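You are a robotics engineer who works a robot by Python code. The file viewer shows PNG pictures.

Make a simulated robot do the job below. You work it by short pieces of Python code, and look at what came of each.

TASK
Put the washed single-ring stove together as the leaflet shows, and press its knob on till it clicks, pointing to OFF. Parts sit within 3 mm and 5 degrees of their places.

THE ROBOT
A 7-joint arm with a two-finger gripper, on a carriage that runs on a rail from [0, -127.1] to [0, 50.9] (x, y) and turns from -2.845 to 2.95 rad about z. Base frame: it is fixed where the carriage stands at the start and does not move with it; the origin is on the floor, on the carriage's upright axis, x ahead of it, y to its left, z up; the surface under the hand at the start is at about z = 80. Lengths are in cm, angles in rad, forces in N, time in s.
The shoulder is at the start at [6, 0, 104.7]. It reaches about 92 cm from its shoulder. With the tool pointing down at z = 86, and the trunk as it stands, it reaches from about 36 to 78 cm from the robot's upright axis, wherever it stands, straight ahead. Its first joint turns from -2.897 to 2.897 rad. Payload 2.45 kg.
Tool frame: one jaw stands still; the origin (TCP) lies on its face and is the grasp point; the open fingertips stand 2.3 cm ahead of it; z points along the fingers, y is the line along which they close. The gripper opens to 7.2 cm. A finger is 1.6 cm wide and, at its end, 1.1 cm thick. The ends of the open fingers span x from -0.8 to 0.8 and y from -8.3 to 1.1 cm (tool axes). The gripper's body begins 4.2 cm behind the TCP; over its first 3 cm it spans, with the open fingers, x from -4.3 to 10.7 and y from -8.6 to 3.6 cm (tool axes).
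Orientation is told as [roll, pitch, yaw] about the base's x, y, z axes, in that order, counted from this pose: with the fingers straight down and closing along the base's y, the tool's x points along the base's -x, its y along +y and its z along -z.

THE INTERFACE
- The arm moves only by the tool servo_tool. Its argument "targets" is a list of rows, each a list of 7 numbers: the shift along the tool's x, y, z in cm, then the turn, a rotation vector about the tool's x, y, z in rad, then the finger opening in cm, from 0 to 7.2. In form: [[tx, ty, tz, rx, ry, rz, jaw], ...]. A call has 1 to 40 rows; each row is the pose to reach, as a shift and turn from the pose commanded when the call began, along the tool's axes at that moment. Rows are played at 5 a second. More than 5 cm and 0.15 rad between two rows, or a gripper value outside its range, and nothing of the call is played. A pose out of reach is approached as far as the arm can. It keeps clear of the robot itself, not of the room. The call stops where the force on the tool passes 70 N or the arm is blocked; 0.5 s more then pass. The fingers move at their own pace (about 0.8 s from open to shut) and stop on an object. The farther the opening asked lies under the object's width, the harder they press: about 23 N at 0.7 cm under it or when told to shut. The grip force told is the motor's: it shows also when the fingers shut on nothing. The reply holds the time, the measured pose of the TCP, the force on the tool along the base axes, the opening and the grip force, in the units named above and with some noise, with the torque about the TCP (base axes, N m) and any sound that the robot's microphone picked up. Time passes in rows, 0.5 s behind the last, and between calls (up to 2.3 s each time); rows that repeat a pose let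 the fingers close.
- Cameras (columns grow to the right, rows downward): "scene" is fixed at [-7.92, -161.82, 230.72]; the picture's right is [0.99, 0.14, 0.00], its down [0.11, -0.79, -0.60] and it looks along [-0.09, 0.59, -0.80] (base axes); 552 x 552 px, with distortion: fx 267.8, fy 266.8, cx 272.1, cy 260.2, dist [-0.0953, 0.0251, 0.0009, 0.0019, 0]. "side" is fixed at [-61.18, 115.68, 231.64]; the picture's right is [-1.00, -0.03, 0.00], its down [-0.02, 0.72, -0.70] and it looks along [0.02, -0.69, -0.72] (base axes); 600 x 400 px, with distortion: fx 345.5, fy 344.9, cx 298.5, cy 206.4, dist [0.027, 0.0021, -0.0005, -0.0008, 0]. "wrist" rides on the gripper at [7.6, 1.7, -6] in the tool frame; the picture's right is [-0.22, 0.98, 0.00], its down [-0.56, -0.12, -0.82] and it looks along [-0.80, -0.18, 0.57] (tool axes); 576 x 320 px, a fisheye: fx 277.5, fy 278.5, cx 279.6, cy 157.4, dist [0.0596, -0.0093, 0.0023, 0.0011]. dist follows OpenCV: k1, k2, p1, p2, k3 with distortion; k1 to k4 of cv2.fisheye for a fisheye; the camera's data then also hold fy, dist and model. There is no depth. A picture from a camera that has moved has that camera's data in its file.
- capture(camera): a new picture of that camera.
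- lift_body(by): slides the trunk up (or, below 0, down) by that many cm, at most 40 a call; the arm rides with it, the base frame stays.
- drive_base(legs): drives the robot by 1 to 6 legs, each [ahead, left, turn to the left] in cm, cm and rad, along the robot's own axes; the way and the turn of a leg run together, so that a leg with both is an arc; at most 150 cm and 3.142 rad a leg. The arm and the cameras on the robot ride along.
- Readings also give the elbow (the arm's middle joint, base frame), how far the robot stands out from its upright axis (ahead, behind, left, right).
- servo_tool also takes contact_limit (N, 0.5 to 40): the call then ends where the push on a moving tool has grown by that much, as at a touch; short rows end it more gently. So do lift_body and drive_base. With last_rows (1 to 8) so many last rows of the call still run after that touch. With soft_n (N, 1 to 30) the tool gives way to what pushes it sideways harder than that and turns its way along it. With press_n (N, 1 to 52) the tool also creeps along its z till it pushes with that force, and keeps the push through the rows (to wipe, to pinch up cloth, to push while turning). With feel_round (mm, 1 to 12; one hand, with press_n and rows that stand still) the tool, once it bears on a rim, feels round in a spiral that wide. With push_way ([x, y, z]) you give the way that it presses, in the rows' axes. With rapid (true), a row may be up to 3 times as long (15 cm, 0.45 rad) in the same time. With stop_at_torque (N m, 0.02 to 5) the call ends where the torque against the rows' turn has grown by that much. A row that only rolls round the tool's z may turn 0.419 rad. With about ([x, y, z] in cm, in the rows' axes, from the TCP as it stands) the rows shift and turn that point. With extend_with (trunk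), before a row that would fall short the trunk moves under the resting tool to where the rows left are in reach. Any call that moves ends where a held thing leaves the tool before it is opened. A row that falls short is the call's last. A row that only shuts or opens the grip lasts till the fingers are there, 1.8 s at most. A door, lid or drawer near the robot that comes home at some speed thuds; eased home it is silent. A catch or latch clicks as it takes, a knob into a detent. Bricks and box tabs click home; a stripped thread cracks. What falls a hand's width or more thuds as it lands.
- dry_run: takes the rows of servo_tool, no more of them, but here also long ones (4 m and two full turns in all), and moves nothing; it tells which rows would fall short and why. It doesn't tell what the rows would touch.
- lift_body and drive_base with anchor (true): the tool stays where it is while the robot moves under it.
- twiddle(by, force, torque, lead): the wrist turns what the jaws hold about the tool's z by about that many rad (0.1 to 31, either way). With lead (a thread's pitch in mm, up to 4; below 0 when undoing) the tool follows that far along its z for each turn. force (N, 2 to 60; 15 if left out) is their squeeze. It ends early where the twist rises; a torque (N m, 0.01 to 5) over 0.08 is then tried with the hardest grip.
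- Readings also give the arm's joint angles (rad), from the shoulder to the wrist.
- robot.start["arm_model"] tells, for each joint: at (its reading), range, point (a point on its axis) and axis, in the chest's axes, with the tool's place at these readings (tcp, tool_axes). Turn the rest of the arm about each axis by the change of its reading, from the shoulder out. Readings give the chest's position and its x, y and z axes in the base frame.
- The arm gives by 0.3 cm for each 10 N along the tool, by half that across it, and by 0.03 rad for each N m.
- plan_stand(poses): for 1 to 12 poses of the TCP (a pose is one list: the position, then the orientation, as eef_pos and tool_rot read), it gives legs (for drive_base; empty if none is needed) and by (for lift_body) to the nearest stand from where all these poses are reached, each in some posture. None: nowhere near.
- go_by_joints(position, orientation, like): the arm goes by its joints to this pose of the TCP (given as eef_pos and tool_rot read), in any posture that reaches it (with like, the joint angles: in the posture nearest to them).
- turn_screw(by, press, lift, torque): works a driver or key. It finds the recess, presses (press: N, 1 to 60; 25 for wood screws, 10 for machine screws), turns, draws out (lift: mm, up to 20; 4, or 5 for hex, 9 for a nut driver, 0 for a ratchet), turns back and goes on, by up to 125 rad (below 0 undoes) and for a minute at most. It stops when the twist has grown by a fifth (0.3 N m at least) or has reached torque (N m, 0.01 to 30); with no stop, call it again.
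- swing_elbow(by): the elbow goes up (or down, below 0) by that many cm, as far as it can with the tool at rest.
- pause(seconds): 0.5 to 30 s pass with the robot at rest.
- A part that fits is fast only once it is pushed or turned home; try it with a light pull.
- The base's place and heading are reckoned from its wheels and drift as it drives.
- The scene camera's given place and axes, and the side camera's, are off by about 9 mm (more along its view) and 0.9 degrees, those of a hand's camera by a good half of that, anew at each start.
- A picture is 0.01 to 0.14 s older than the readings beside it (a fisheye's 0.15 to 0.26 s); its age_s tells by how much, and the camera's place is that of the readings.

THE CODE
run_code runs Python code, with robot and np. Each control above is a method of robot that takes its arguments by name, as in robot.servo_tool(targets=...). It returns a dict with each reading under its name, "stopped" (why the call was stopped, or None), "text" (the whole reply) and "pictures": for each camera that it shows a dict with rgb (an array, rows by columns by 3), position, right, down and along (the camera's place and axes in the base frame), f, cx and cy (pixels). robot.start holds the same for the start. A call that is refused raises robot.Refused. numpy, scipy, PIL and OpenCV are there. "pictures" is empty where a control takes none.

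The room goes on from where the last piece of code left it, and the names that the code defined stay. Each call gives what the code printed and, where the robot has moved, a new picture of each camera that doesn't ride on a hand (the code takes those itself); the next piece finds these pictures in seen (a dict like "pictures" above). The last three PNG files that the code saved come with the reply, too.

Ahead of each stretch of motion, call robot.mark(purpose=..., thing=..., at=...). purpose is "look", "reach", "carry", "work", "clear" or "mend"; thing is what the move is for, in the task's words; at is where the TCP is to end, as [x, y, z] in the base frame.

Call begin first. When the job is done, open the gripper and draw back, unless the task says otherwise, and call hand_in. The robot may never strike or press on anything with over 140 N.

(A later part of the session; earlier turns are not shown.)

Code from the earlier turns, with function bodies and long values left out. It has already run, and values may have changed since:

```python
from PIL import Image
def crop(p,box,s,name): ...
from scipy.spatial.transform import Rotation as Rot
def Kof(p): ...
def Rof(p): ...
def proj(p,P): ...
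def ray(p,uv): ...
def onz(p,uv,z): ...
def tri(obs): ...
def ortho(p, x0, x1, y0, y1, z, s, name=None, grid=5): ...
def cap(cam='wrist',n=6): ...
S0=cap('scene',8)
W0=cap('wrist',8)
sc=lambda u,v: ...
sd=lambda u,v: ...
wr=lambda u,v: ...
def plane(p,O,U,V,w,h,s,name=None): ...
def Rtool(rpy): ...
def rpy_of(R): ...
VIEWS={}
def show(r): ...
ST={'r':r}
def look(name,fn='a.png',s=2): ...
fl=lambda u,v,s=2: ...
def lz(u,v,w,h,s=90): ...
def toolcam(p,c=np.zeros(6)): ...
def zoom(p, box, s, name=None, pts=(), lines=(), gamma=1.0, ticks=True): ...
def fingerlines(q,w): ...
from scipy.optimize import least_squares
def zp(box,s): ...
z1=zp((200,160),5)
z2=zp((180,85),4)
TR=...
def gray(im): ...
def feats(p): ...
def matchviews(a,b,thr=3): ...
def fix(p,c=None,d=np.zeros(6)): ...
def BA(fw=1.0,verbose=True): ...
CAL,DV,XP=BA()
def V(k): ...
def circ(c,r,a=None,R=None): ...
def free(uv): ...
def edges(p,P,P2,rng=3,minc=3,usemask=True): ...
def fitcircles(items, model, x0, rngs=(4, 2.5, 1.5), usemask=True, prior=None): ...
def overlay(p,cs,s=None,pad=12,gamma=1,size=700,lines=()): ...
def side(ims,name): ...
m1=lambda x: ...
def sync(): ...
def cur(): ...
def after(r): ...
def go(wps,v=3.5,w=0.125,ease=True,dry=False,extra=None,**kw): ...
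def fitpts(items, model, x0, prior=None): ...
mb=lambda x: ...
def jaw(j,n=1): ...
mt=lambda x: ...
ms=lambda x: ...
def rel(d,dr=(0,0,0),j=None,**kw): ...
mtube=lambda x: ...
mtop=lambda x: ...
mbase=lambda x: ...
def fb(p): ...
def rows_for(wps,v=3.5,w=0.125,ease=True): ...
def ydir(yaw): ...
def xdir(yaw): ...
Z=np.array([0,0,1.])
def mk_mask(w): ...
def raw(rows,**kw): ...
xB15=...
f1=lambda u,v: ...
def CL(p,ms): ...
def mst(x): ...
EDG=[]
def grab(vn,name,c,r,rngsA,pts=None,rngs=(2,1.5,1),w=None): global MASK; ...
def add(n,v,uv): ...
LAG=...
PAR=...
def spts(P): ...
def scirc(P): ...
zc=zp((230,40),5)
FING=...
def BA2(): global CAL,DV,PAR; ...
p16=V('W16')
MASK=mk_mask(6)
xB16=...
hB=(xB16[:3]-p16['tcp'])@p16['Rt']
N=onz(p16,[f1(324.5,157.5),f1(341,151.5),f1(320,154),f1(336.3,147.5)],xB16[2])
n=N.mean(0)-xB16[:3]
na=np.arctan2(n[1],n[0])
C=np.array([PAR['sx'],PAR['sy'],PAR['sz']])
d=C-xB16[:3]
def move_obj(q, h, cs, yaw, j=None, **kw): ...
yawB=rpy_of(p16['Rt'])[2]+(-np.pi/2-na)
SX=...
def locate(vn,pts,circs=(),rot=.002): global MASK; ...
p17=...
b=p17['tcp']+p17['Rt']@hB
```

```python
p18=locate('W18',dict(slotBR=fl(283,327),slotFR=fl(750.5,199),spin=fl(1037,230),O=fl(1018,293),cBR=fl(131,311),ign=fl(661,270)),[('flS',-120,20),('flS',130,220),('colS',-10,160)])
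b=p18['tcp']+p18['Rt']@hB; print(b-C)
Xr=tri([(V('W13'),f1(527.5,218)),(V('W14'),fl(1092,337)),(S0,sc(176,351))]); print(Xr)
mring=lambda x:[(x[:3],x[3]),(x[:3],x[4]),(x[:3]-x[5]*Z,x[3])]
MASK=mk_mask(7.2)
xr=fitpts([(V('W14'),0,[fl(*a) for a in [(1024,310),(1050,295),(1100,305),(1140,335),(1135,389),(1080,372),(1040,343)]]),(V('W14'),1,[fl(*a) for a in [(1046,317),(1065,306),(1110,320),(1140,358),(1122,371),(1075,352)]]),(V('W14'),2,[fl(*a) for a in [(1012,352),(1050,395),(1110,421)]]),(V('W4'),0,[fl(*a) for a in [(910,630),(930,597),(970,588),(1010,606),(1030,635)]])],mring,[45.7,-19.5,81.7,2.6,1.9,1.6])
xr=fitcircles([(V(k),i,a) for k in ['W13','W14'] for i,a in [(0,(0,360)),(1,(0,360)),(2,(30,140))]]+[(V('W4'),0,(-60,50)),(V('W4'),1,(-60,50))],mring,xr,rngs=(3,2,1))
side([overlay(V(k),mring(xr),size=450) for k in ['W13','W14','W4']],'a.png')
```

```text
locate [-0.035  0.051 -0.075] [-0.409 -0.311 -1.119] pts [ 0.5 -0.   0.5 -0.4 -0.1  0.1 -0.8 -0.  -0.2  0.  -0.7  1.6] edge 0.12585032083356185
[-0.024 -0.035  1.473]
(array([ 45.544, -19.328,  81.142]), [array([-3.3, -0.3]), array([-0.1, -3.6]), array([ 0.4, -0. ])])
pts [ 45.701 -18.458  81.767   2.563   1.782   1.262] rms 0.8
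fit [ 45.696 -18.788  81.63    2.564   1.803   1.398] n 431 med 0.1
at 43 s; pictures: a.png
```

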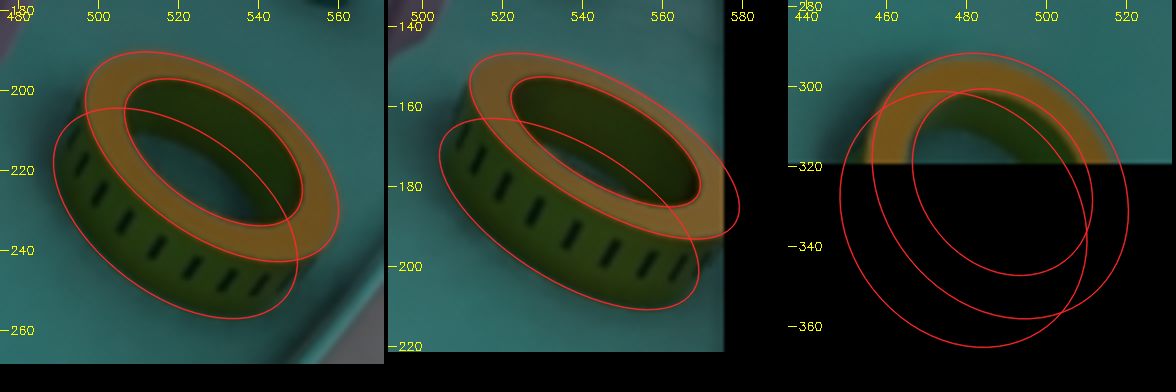

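```python
p,R=cur()
robot.mark(purpose='clear',thing='burner base',at=(p+[0,1,4.5]).tolist())
raw([[0,.02,0,0,0,0,6.3],[0,.15,-.05,0,0,0,6.8],[0,.3,-.4,0,0,0,6.8],[0,.35,-1.6,0,0,0,6.8],[.3,.35,-3.2,0,0,0,6.8],[.8,.3,-3.9,0,0,0,6.8],[.85,.3,-3.95,0,0,0,6.8]])
W19=look('W19','b.png')
yaw=-1.45; c=np.array([xr[0],xr[1],0])
robot.mark(purpose='reach',thing='brass ring',at=(c+2.8*ydir(yaw)+82.9*Z).tolist())
p,R=cur()
wp=[(p+[-2,8,1.5],[0,0,-1.85],6.8),(c+3.2*ydir(yaw)+[1.5,-7,91],[0,0,yaw-.03],6.6),(c+3.2*ydir(yaw)+85.8*Z,[0,0,yaw],6.6)]
r=go(wp,v=[3.5,4.2,2.6])
W20=look('W20')
```

```text
{'stopped': None, 'time_s': 45.0, 'eef_pos': [65.79, -71.39, 94.1], 'tool_rot': [-0.004, 0.003, -1.887], 'ft_force': [-0.2, 0.6, 0.5], 'moment': [0.0, -0.02, 0.01], 'width': 6.8, 'grasp_force': 0.1, 'joint angles': [0.208, 1.023, -0.496, 1.089, 0.089, 1.342, 0.813]}
  > joints allow a turn about the tool's z of: [3.316, -4.363]
  pose [ 65.828 -71.462  94.063] [-0.003  0.003 -1.888]
{'stopped': None, 'time_s': 48.8, 'eef_pos': [48.7, -18.43, 85.85], 'tool_rot': [0.003, -0.002, -1.45], 'ft_force': [-0.4, 0.0, 0.8], 'moment': [-0.05, 0.01, 0.02], 'width': 6.46, 'grasp_force': 0.1, 'joint angles': [-0.805, 0.815, -0.372, 1.88, 0.365, 0.63, 1.367]}
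  > joints allow a turn about the tool's z of: [3.316, -5.585]
  pose [ 48.735 -18.384  85.782] [ 0.004 -0.005 -1.451]
at 49 s; pictures: scene, side, b.png, a.png
```

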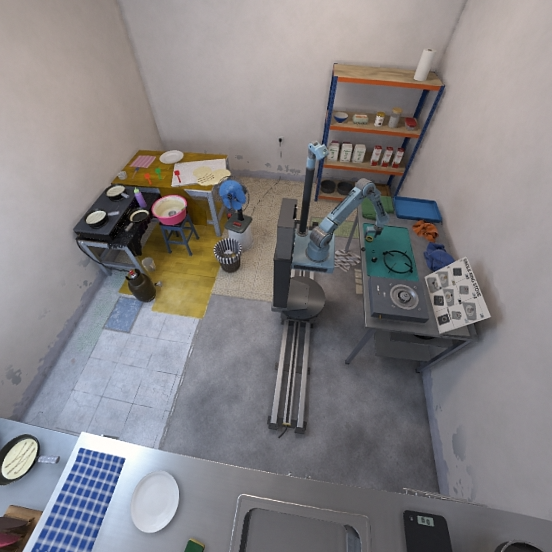

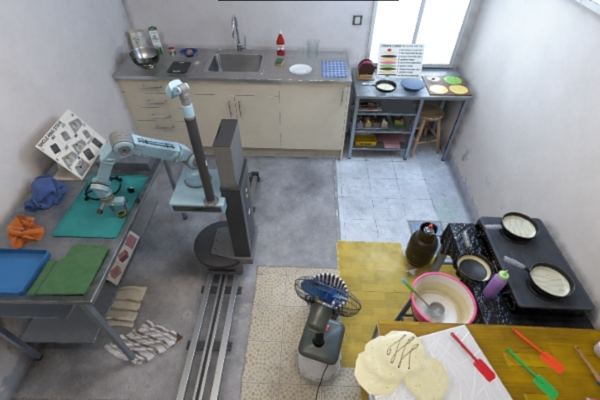

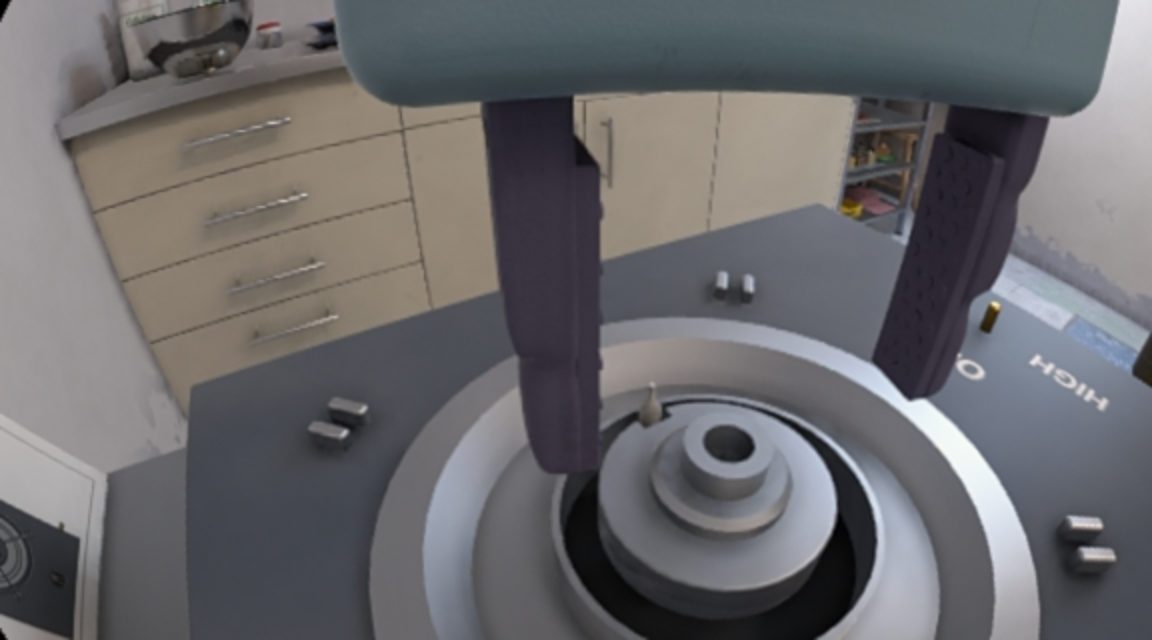

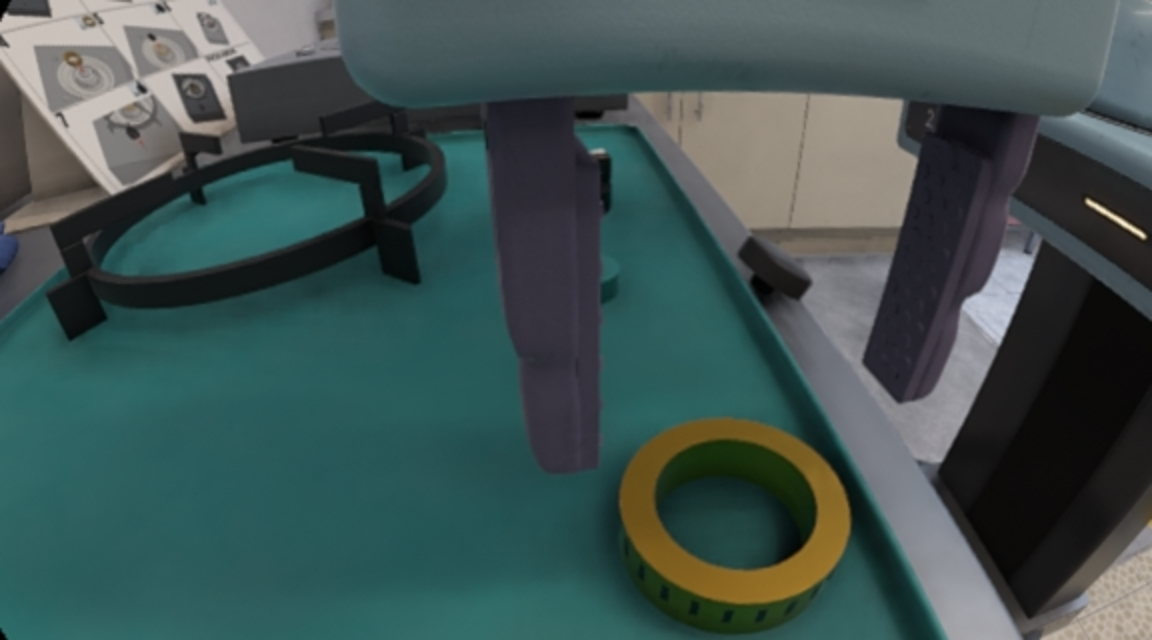

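```python
p20=V('W20'); MASK=mk_mask(6.5)
xr20=fitpts([(p20,0,[fl(*a) for a in [(619,500),(650,441),(725,418),(810,445),(850,515),(810,587),(740,603),(660,573)]]),(p20,1,[fl(*a) for a in [(656,497),(680,452),(730,439),(790,462),(817,515),(790,558),(740,569),(685,550)]]),(p20,2,[fl(*a) for a in [(660,610),(740,633),(800,615)]])],mring,xr,prior=lambda x:[(x[3]-2.56)*100])
xr20=fitcircles([(p20,0,(0,360)),(p20,1,(0,360)),(p20,2,(10,110))],mring,xr20,rngs=(1.5,1),prior=lambda x:[(x[3]-2.56)*1000])
a=ortho(p20,36,52,-42,-12,80.2,25,grid=2); b=ortho(p20,36,52,-42,-12,80.7,25,grid=2)
Image.fromarray(np.vstack([a,b])).save('a.png')
side([zoom(p20,(355,105,420,165),12,gamma=.55),zoom(p20,(400,220,500,320),7,gamma=.7)],'b.png')
p19=locate('W19',dict(slotBR=fl(338,417),slotFR=fl(735,281),spin=fl(995,305),O=fl(970,370),cBR=fl(193,386),ign=fl(652,382),slotFL=fl(1089,539)))
xb19=fitcircles([(p19,0,(-50,230)),(p19,1,(-120,10)),(p19,1,(120,210))],lambda x:[(x[:3],PAR['col']),(x[:3]+PAR['flz']*Z,PAR['flr'])],scirc(PAR)['colS'][0],rngs=(1.5,1)); print(xb19-C)
xB19=fitcircles([(p19,0,(-30,230)),(p19,1,(0,360)),(p19,2,(0,360)),(p19,3,(10,110))],mbase,np.r_[C+1.43*Z,xB16[3:]],rngs=(3,1.5,1),prior=lambda x:(x[3:]-xB16[3:])*1000); print(xB19[:3]-C)
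side([overlay(p19,mbase(xB19)+[(xb19,PAR['col']),(xB19[:3],1.75),(xB19[:3]+.4*Z,1.75),(xB19[:3]+.62*Z,1.52)],size=1000)],'c.png')
```

```text
pts [ 45.667 -18.14   81.413   2.56    1.797   1.357] rms 0.31
fit [ 45.673 -18.134  81.408   2.56    1.803   1.371] n 203 med 0.12
locate [ 0.016 -0.023 -0.029] [ 0.408 -0.961  1.936] pts [-0.5  0.1  0.4 -0.3  0.2 -0.2 -0.   0.2  0.6  0.2 -0.  -0.4 -0.3  0.3] edge None
fit [ 62.331 -70.933  87.668] n 91 med 0.11
[-0.162  0.245  0.418]
fit [ 62.413 -71.124  88.47    3.005   1.482   1.066   0.606   1.444] n 271 med 0.13
[-0.08   0.054  1.22 ]
at 49 s; pictures: a.png, b.png, c.png
```

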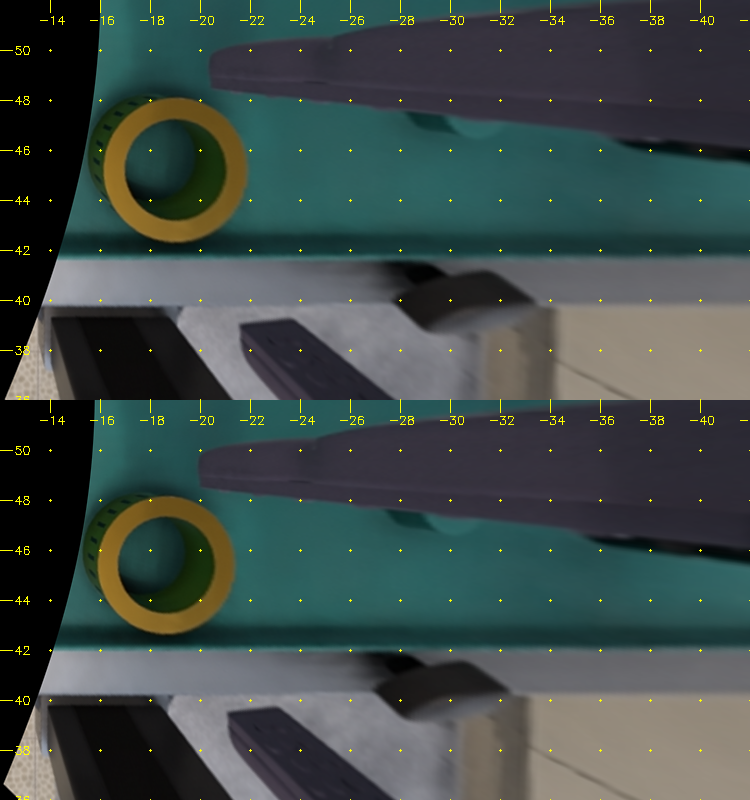

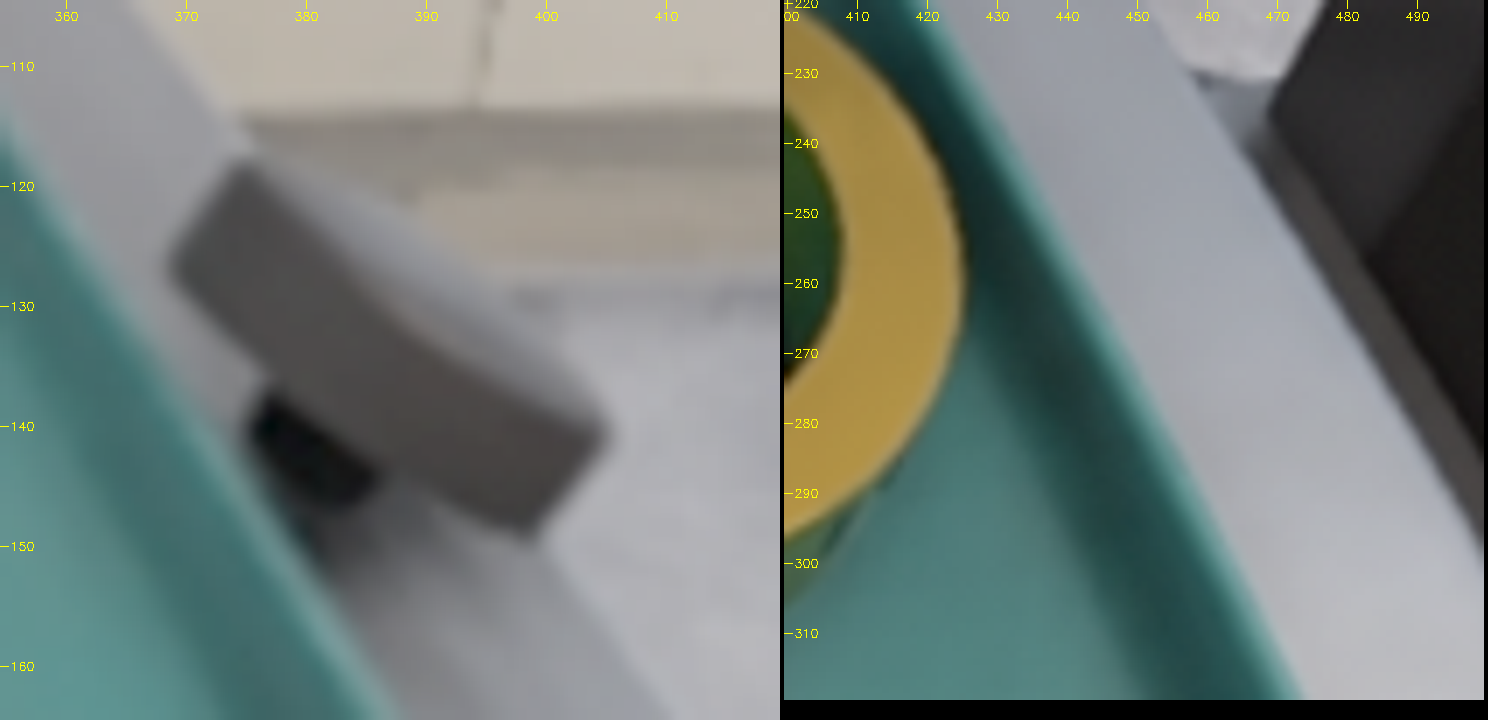

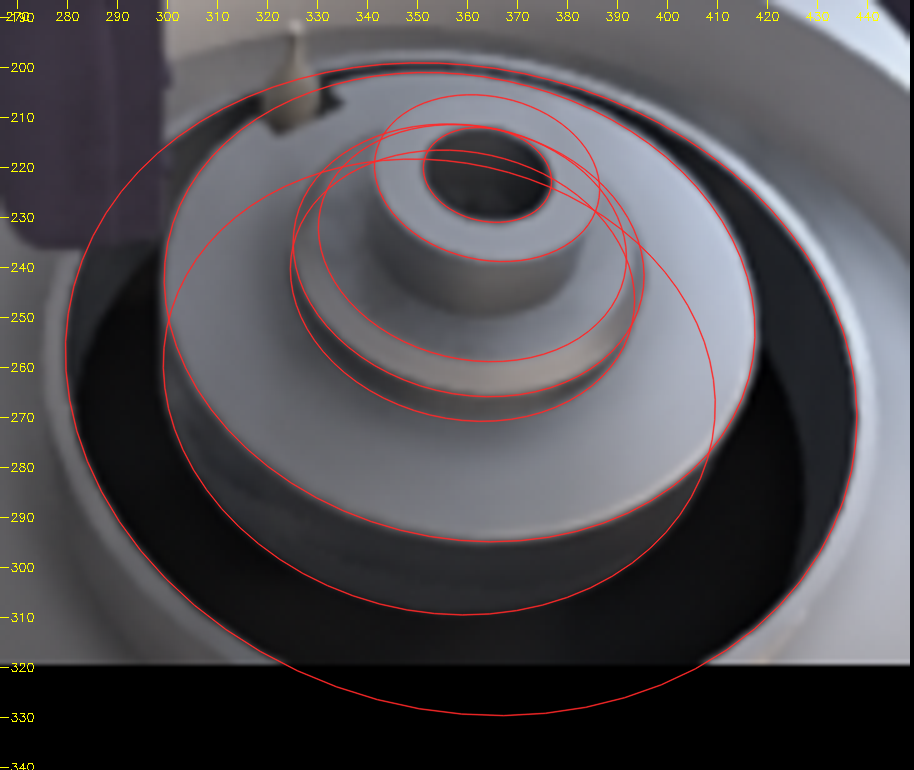

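```python
c=np.array([xr20[0],xr20[1],0]); yaw=-1.45
r=go([(c+3.0*ydir(yaw)+84.2*Z,[0,0,yaw],6.1),(c+2.8*ydir(yaw)+83.0*Z,[0,0,yaw],6.1)],v=[1.2,.8],contact_limit=5)
W21=look('W21'); p21=V('W21'); MASK=mk_mask(6.1)
xr21=fitcircles([(p21,0,(0,360)),(p21,1,(0,360)),(p21,2,(10,110))],mring,xr20,rngs=(6,4,2,1),prior=lambda x:(x[3:]-xr20[3:])*1000)
h=(xr21[:3]-p21['tcp'])@p21['Rt']; print(h); print(ST['r']['robot x, y, heading'],ST['r']['chest position'])
side([overlay(p21,mring(xr21),size=600),zoom(p21,(345,75,410,135),10,gamma=.55)],'b.png')
```

```text
{'stopped': "stopped in row 4: the force on the tool changed by as much as was asked; the commanded pose now lies on the row's line, as far along as the tool got", 'time_s': 50.6, 'eef_pos': [48.57, -17.79, 83.65], 'tool_rot': [0.001, 0.005, -1.451], 'ft_force': [-0.4, -0.8, -0.1], 'moment': [-0.02, 0.0, -0.02], 'width': 6.1, 'grasp_force': 0.0, 'joint angles': [-0.787, 0.859, -0.337, 1.871, 0.408, 0.583, 1.361]}
  > joints allow a turn about the tool's z of: [3.142, -5.585]
  > stopped in row 4: the force on the tool changed by as much as was asked; the commanded pose now lies on the row's line, as far along as the tool got
  pose [ 48.497 -17.924  83.421] [ 0.002  0.007 -1.449]
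fit [ 45.688 -17.975  81.504   2.56    1.803   1.371] n 53 med 0.29
[ 0.277 -2.799  1.913]
[0.06, -43.74, 0.0] [-0.1, -43.67, 104.76]
at 51 s; pictures: scene, side, a.png, b.png
```

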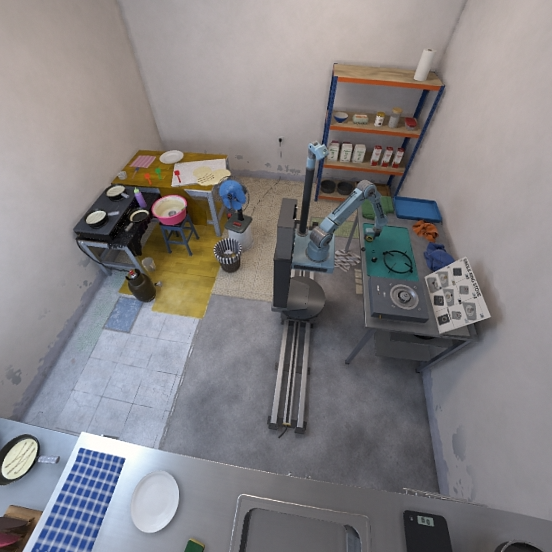

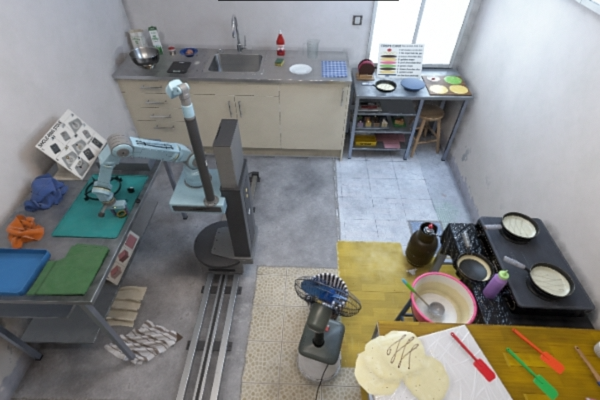

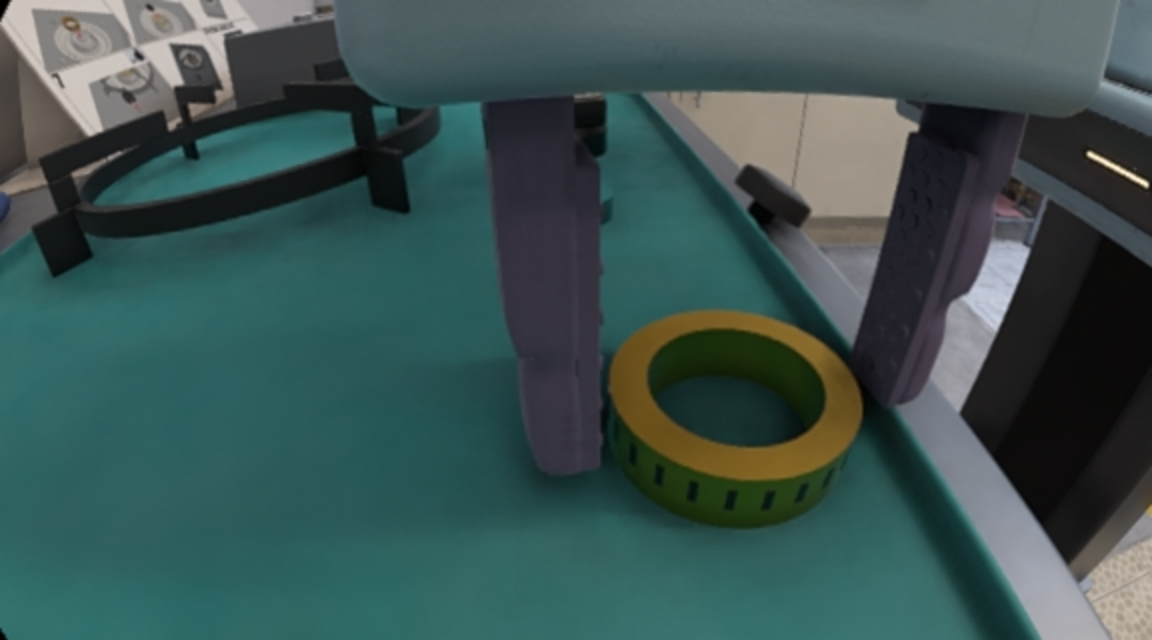

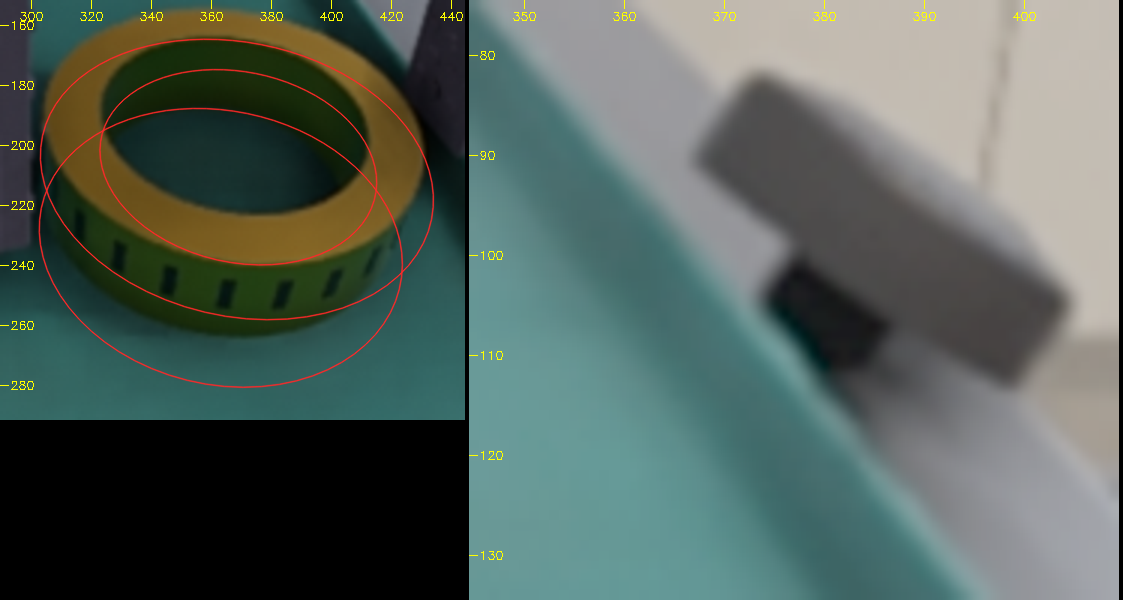

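```python
after(robot.pause(seconds=.5))
W22=look('W22'); p22=V('W22')
xr21=fitpts([(p21,0,[fl(*a) for a in [(608,385),(640,328),(715,310),(810,335),(862,405),(820,464),(740,479),(660,450)]]),(p21,1,[fl(*a) for a in [(647,378),(675,339),(725,329),(790,350),(825,400),(800,436),(745,446),(685,428)]]),(p21,2,[fl(*a) for a in [(660,504),(740,527),(800,511)]])],mring,xr20,prior=lambda x:(x[3:]-xr20[3:])*100)
xr21=fitcircles([(p21,0,(0,360)),(p21,1,(0,360)),(p21,2,(10,110))],mring,xr21,rngs=(2,1),prior=lambda x:(x[3:]-xr20[3:])*1000)
xr22=fitcircles([(p22,0,(0,360)),(p22,1,(0,360)),(p22,2,(10,110))],mring,xr21,rngs=(5,3,2,1),prior=lambda x:(x[3:]-xr20[3:])*1000)
h=(xr22[:3]-p22['tcp'])@p22['Rt']; print(h)
side([overlay(p22,mring(xr22),size=600),zoom(p22,(400,150,500,240),7,gamma=.7)],'b.png')
```

```text
{'stopped': None, 'time_s': 51.1, 'eef_pos': [48.56, -17.78, 83.66], 'tool_rot': [0.001, 0.005, -1.451], 'ft_force': [-1.2, -0.3, 0.6], 'moment': [-0.02, 0.05, -0.01], 'width': 6.1, 'grasp_force': 0.0, 'joint angles': [-0.787, 0.859, -0.337, 1.871, 0.408, 0.581, 1.361]}
  > mean force: [-0.08, -0.29, 0.26]
  pose [ 48.485 -17.913  83.428] [ 0.003  0.007 -1.449]
pts [ 45.554 -18.679  81.59    2.56    1.803   1.37 ] rms 0.56
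fit [ 45.568 -18.6    81.64    2.56    1.803   1.384] n 190 med 0.12
fit [ 45.576 -18.595  81.64    2.56    1.803   1.386] n 191 med 0.12
[-0.336 -2.976  1.777]
at 51 s; pictures: scene, side, a.png, b.png
```

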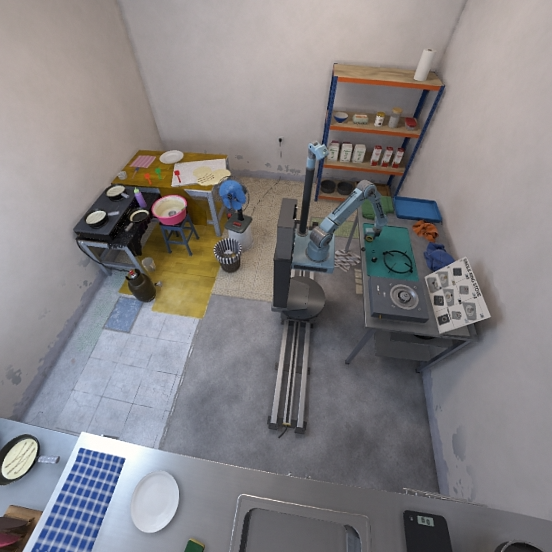

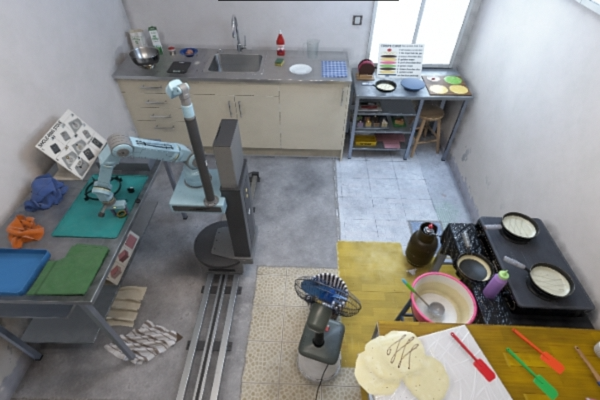

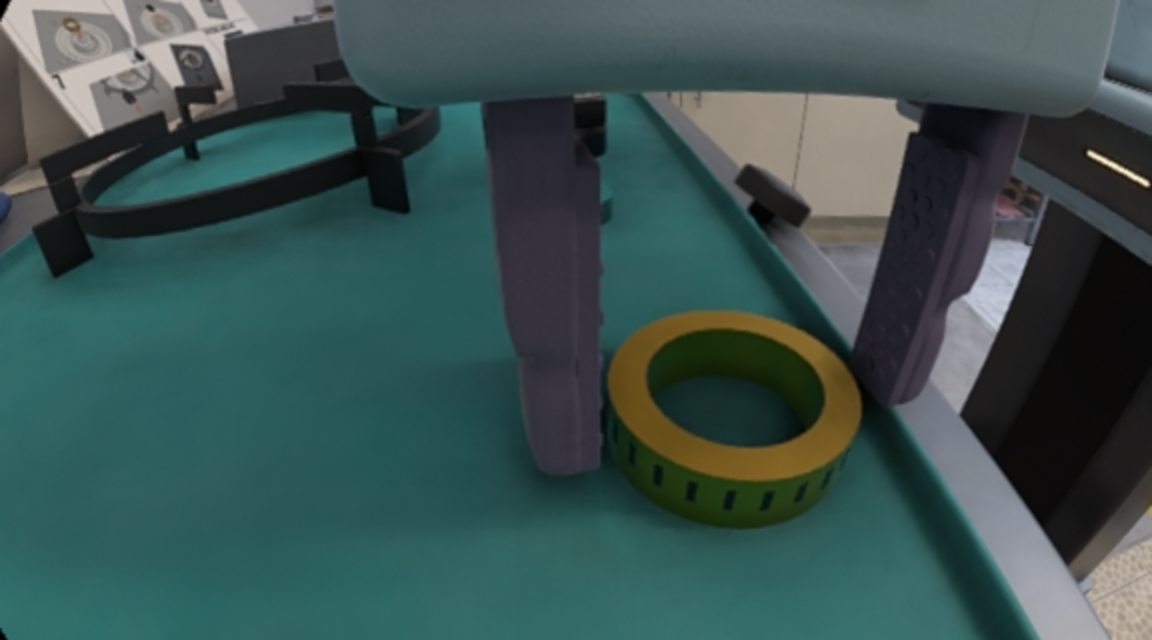

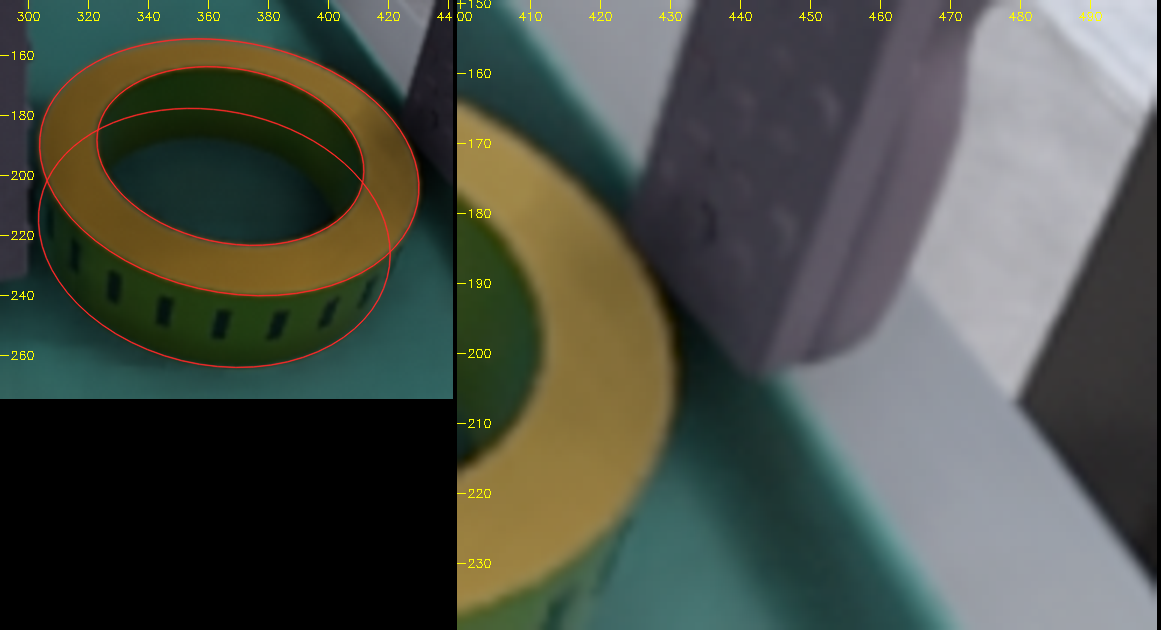

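```python
raw([[-.25,-.25,-.04,0,0,0,5.8],[-.33,-.35,-.04,0,0,0,5.4],[-.33,-.35,-.04,0,0,0,4.9],[-.33,-.35,-.04,0,0,0,4.2]])
W23=look('W23','b.png'); p23=V('W23'); MASK=mk_mask(5.1)
xr23=fitcircles([(p23,0,(0,360)),(p23,1,(0,360)),(p23,2,(10,110))],mring,xr22,rngs=(5,3,2,1),prior=lambda x:(x[3:]-xr20[3:])*1000)
hR=(xr23[:3]-p23['tcp'])@p23['Rt']; print(hR)
assert 4.8<ST['r']['width']<5.3 and ST['r']['grasp_force']>12
yaw=-1.6; CB=xB19[:3].copy()
tgt=CB-Rtool([0,0,yaw])@hR; tgt[2]=CB[2]+1.48+.9+1.39+hR[2]
p,R=cur()
robot.mark(purpose='carry',thing='brass ring',at=(tgt-2.4*Z).tolist())
r=go([(p+[0.2,-.3,4],R,None),(p+[4,-13,11],[0,0,-1.5],None),(tgt+[-2.5,8,1.8],[0,0,yaw],None),(tgt,[0,0,yaw],None)],v=[2.5,3.8,4,3])
after(robot.pause(seconds=.5))
W24=look('W24')
```

```text
{'stopped': None, 'time_s': 52.6, 'eef_pos': [48.23, -18.25, 83.8], 'tool_rot': [-0.001, 0.006, -1.446], 'ft_force': [-0.6, -0.3, 0.5], 'moment': [0.01, -0.05, -0.01], 'width': 4.99, 'grasp_force': 21.8, 'joint angles': [-0.784, 0.85, -0.335, 1.887, 0.408, 0.578, 1.353]}
  > mean force: [0.02, -0.15, 0.15]
  > joints allow a turn about the tool's z of: [3.142, -5.585]
  pose [ 48.282 -18.146  83.638] [-0.003  0.006 -1.447]
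fit [ 45.784 -18.471  81.731   2.56    1.803   1.371] n 175 med 0.12
[-0.025 -2.513  1.916]
{'stopped': None, 'time_s': 56.7, 'eef_pos': [64.84, -71.16, 94.32], 'tool_rot': [0.001, -0.004, -1.599], 'ft_force': [0.0, 0.6, -1.0], 'moment': [-0.01, -0.07, -0.01], 'width': 4.99, 'grasp_force': 22.3, 'joint angles': [0.222, 0.979, -0.436, 1.159, 0.049, 1.276, 0.567]}
  > joints allow a turn about the tool's z of: [3.665, -4.189]
  pose [ 64.844 -71.245  94.256] [-0.002 -0.004 -1.599]
{'stopped': None, 'time_s': 57.2, 'eef_pos': [64.86, -71.11, 94.32], 'tool_rot': [0.001, -0.004, -1.599], 'ft_force': [1.2, 0.6, -0.9], 'moment': [0.02, -0.06, 0.01], 'width': 4.99, 'grasp_force': 22.2, 'joint angles': [0.22, 0.977, -0.436, 1.161, 0.049, 1.274, 0.569]}
  > mean force: [-0.15, -0.07, -0.98]
  pose [ 64.865 -71.197  94.269] [-0.002 -0.005 -1.599]
at 57 s; pictures: scene, side, b.png, a.png
```

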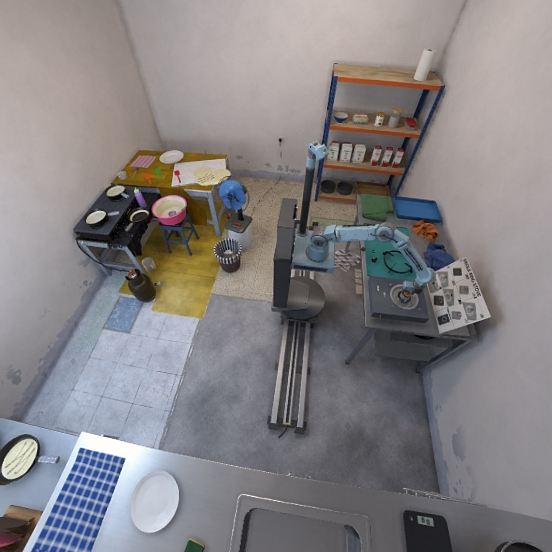

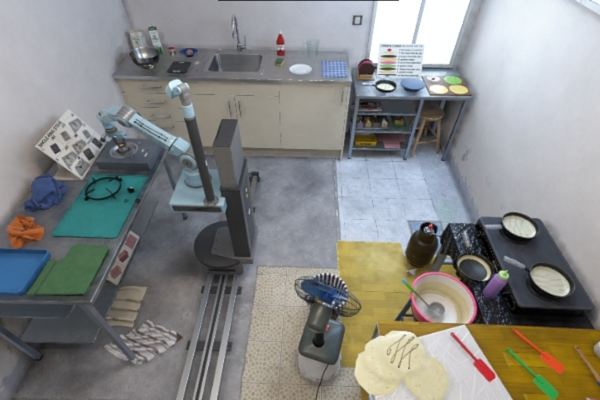

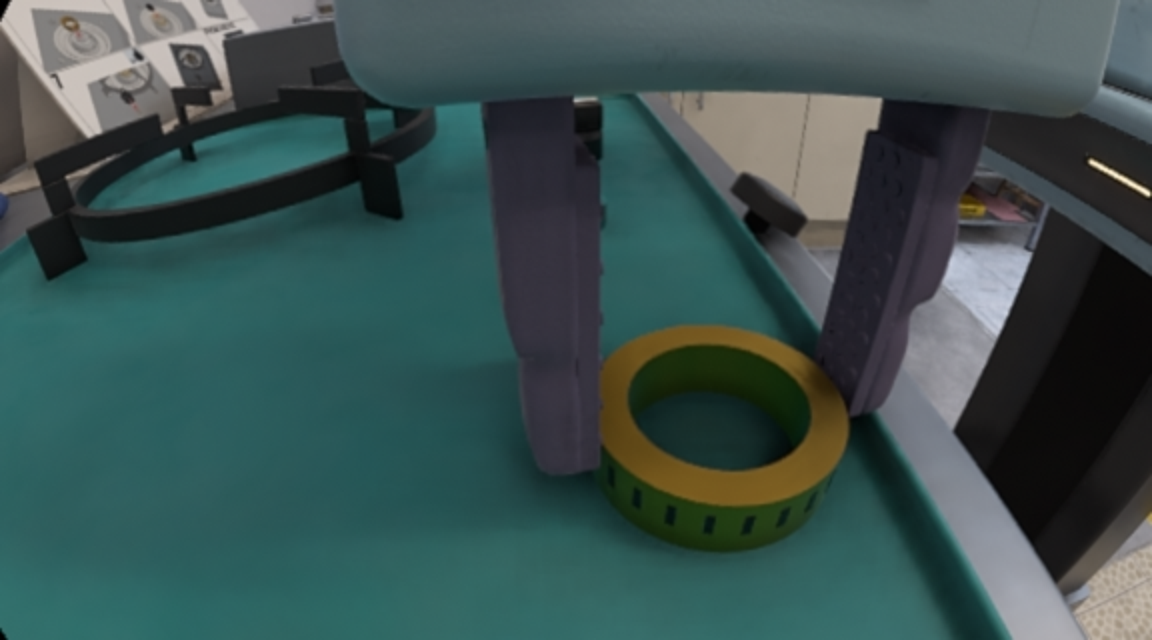

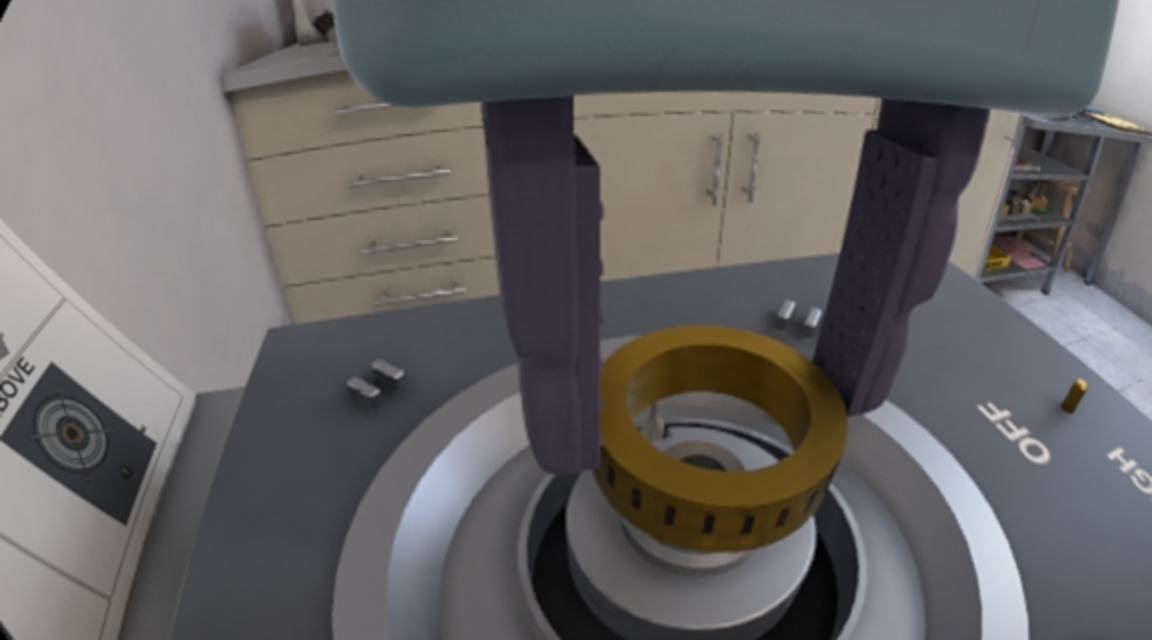

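```python
p24=locate('W24',dict(slotBR=fl(375.5,379),slotFR=fl(801,312),spin=fl(1081,384),O=fl(1034,452),cBR=fl(268,328)))
xb24=fitcircles([(p24,0,(-10,60)),(p24,0,(140,200)),(p24,1,(-60,10)),(p24,1,(140,210))],lambda x:[(x[:3],PAR['col']),(x[:3]+PAR['flz']*Z,PAR['flr'])],xb19,rngs=(1.5,1)); print('bowl',xb24-C)
xB24=fitcircles([(p24,0,(-10,160)),(p24,1,(210,300)),(p24,2,(220,290)),(p24,3,(10,50))],mbase,xB19,rngs=(2,1.5,1),prior=lambda x:(x[3:]-xB16[3:])*1000); print('base',xB24[:3]-C)
xr24=fitcircles([(p24,0,(0,360)),(p24,1,(0,360)),(p24,2,(10,110))],mring,np.r_[p24['tcp']+p24['Rt']@hR,xr20[3:]],rngs=(3,2,1),prior=lambda x:(x[3:4]-2.555)*1000)
hR=(xr24[:3]-p24['tcp'])@p24['Rt']; print(hR,xr24[:3]-xB24[:3])
side([overlay(p24,mring(xr24)+mbase(xB24)+[(xb24,PAR['col'])],size=1000)],'b.png')
CB=(xB24[:3]+xB19[:3])/2
assert np.abs(xB24[:3]-xB19[:3]).max()<.15
r=move_obj(p24,hR,[CB+3.0*Z,CB+2.3*Z,CB+1.0*Z],-1.6,v=[.45,.45,.22],contact_limit=4,ease=False)
after(robot.pause(seconds=.5))
W25=look('W25')
```

```text
locate [ 0.023  0.075 -0.1  ] [ 0.538 -0.544 -0.737] pts [-0.1  0.6  0.9 -0.7 -0.2 -0.2 -0.2  0.1  0.  -0.1] edge None
fit [ 62.329 -70.969  87.668] n 52 med 0.12
bowl [-0.164  0.209  0.418]
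fit [ 62.452 -71.183  88.465   3.005   1.482   1.066   0.607   1.444] n 96 med 0.13
base [-0.041 -0.005  1.215]
fit [ 62.404 -71.056  92.283   2.555   1.815   1.36 ] n 168 med 0.13
[ 0.002 -2.483  1.89 ] [-0.048  0.127  3.818]
{'stopped': "stopped in row 9: the force on the tool changed by as much as was asked; the commanded pose now lies on the row's line, as far along as the tool got", 'time_s': 59.4, 'eef_pos': [65.01, -71.34, 92.19], 'tool_rot': [-0.001, 0.004, -1.599], 'ft_force': [0.3, 0.2, 0.7], 'moment': [0.0, -0.03, -0.01], 'width': 4.99, 'grasp_force': 21.6, 'joint angles': [0.232, 1.014, -0.424, 1.152, 0.072, 1.244, 0.571]}
  > joints allow a turn about the tool's z of: [3.665, -4.189]
  > stopped in row 9: the force on the tool changed by as much as was asked; the commanded pose now lies on the row's line, as far along as the tool got
  pose [ 65.046 -71.265  92.043] [-0.001  0.005 -1.601]
{'stopped': None, 'time_s': 59.9, 'eef_pos': [64.98, -71.31, 92.16], 'tool_rot': [-0.001, 0.005, -1.599], 'ft_force': [0.3, 1.4, 1.2], 'moment': [0.06, -0.02, 0.0], 'width': 4.99, 'grasp_force': 22.0, 'joint angles': [0.232, 1.012, -0.422, 1.157, 0.073, 1.241, 0.569]}
  > mean force: [0.59, -0.29, -0.08]
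  pose [ 65.048 -71.407  92.042] [-0.002  0.005 -1.599]
at 60 s; pictures: scene, side, b.png, a.png
```

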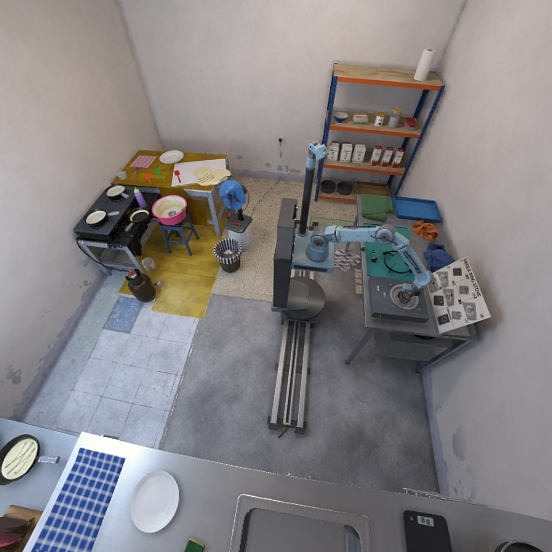

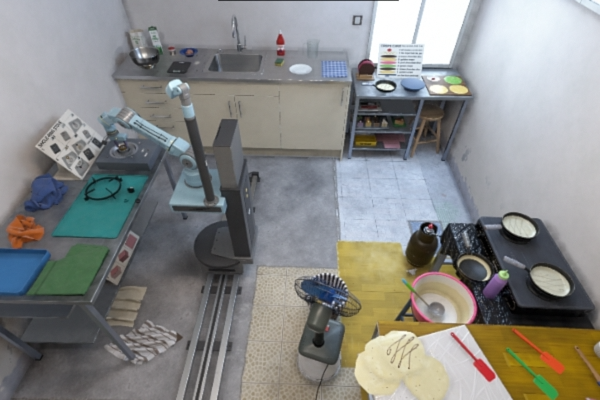

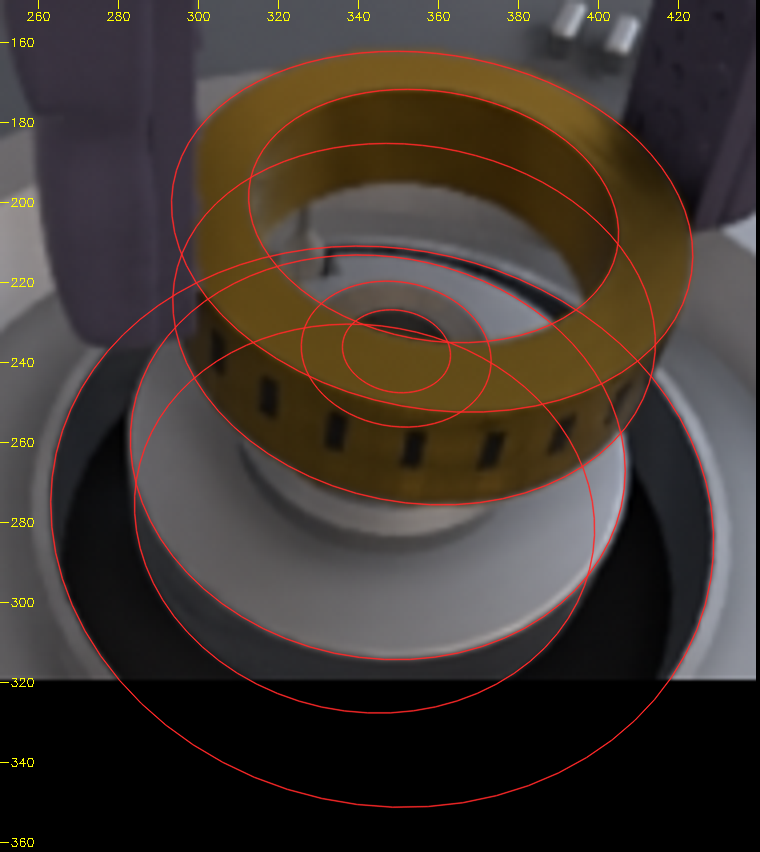

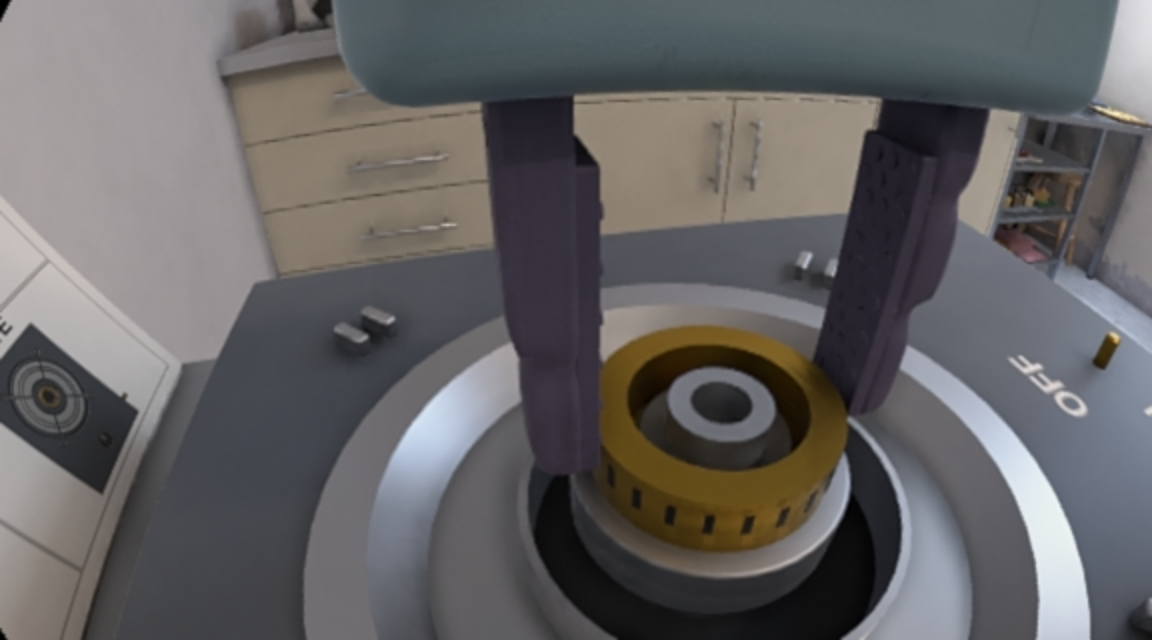

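```python
p25=locate('W25',dict(slotBR=fl(364.5,323.5),spin=fl(1114,337),O=fl(1070,405),cBR=fl(254,283)),[('flS',-110,10),('flS',140,210),('colS',-10,60),('colS',140,200)])
xB25=fitcircles([(p25,0,(10,150)),(p25,1,(0,360)),(p25,2,(0,360)),(p25,3,(10,120))],mbase,xB24,rngs=(2,1.5,1),prior=lambda x:(x[3:]-xB16[3:])*1000); print('base',xB25[:3]-C)
xr25=fitcircles([(p25,0,(0,360)),(p25,1,(0,360)),(p25,2,(10,110))],mring,np.r_[p25['tcp']+p25['Rt']@hR,xr24[3:]],rngs=(3,2,1),prior=lambda x:(x[3:]-xr24[3:])*1000)
print(xr25[:3]-xB25[:3])
side([overlay(p25,mring(xr25)+mbase(xB25)+[(xB25[:3],2.555)],size=1000)],'b.png')
```

```text
locate [ 0.019  0.041 -0.102] [-0.486 -0.326 -0.661] pts [ 0.  -0.3 -0.1 -0.2 -0.6  0.2  0.   0.1] edge 0.11836752785191193
fit [ 62.508 -71.308  88.481   3.005   1.482   1.066   0.607   1.444] n 248 med 0.13
base [ 0.016 -0.13   1.231]
fit [ 62.552 -71.317  90.009   2.555   1.815   1.36 ] n 168 med 0.13
[ 0.044 -0.009  1.528]
at 60 s; pictures: b.png
```

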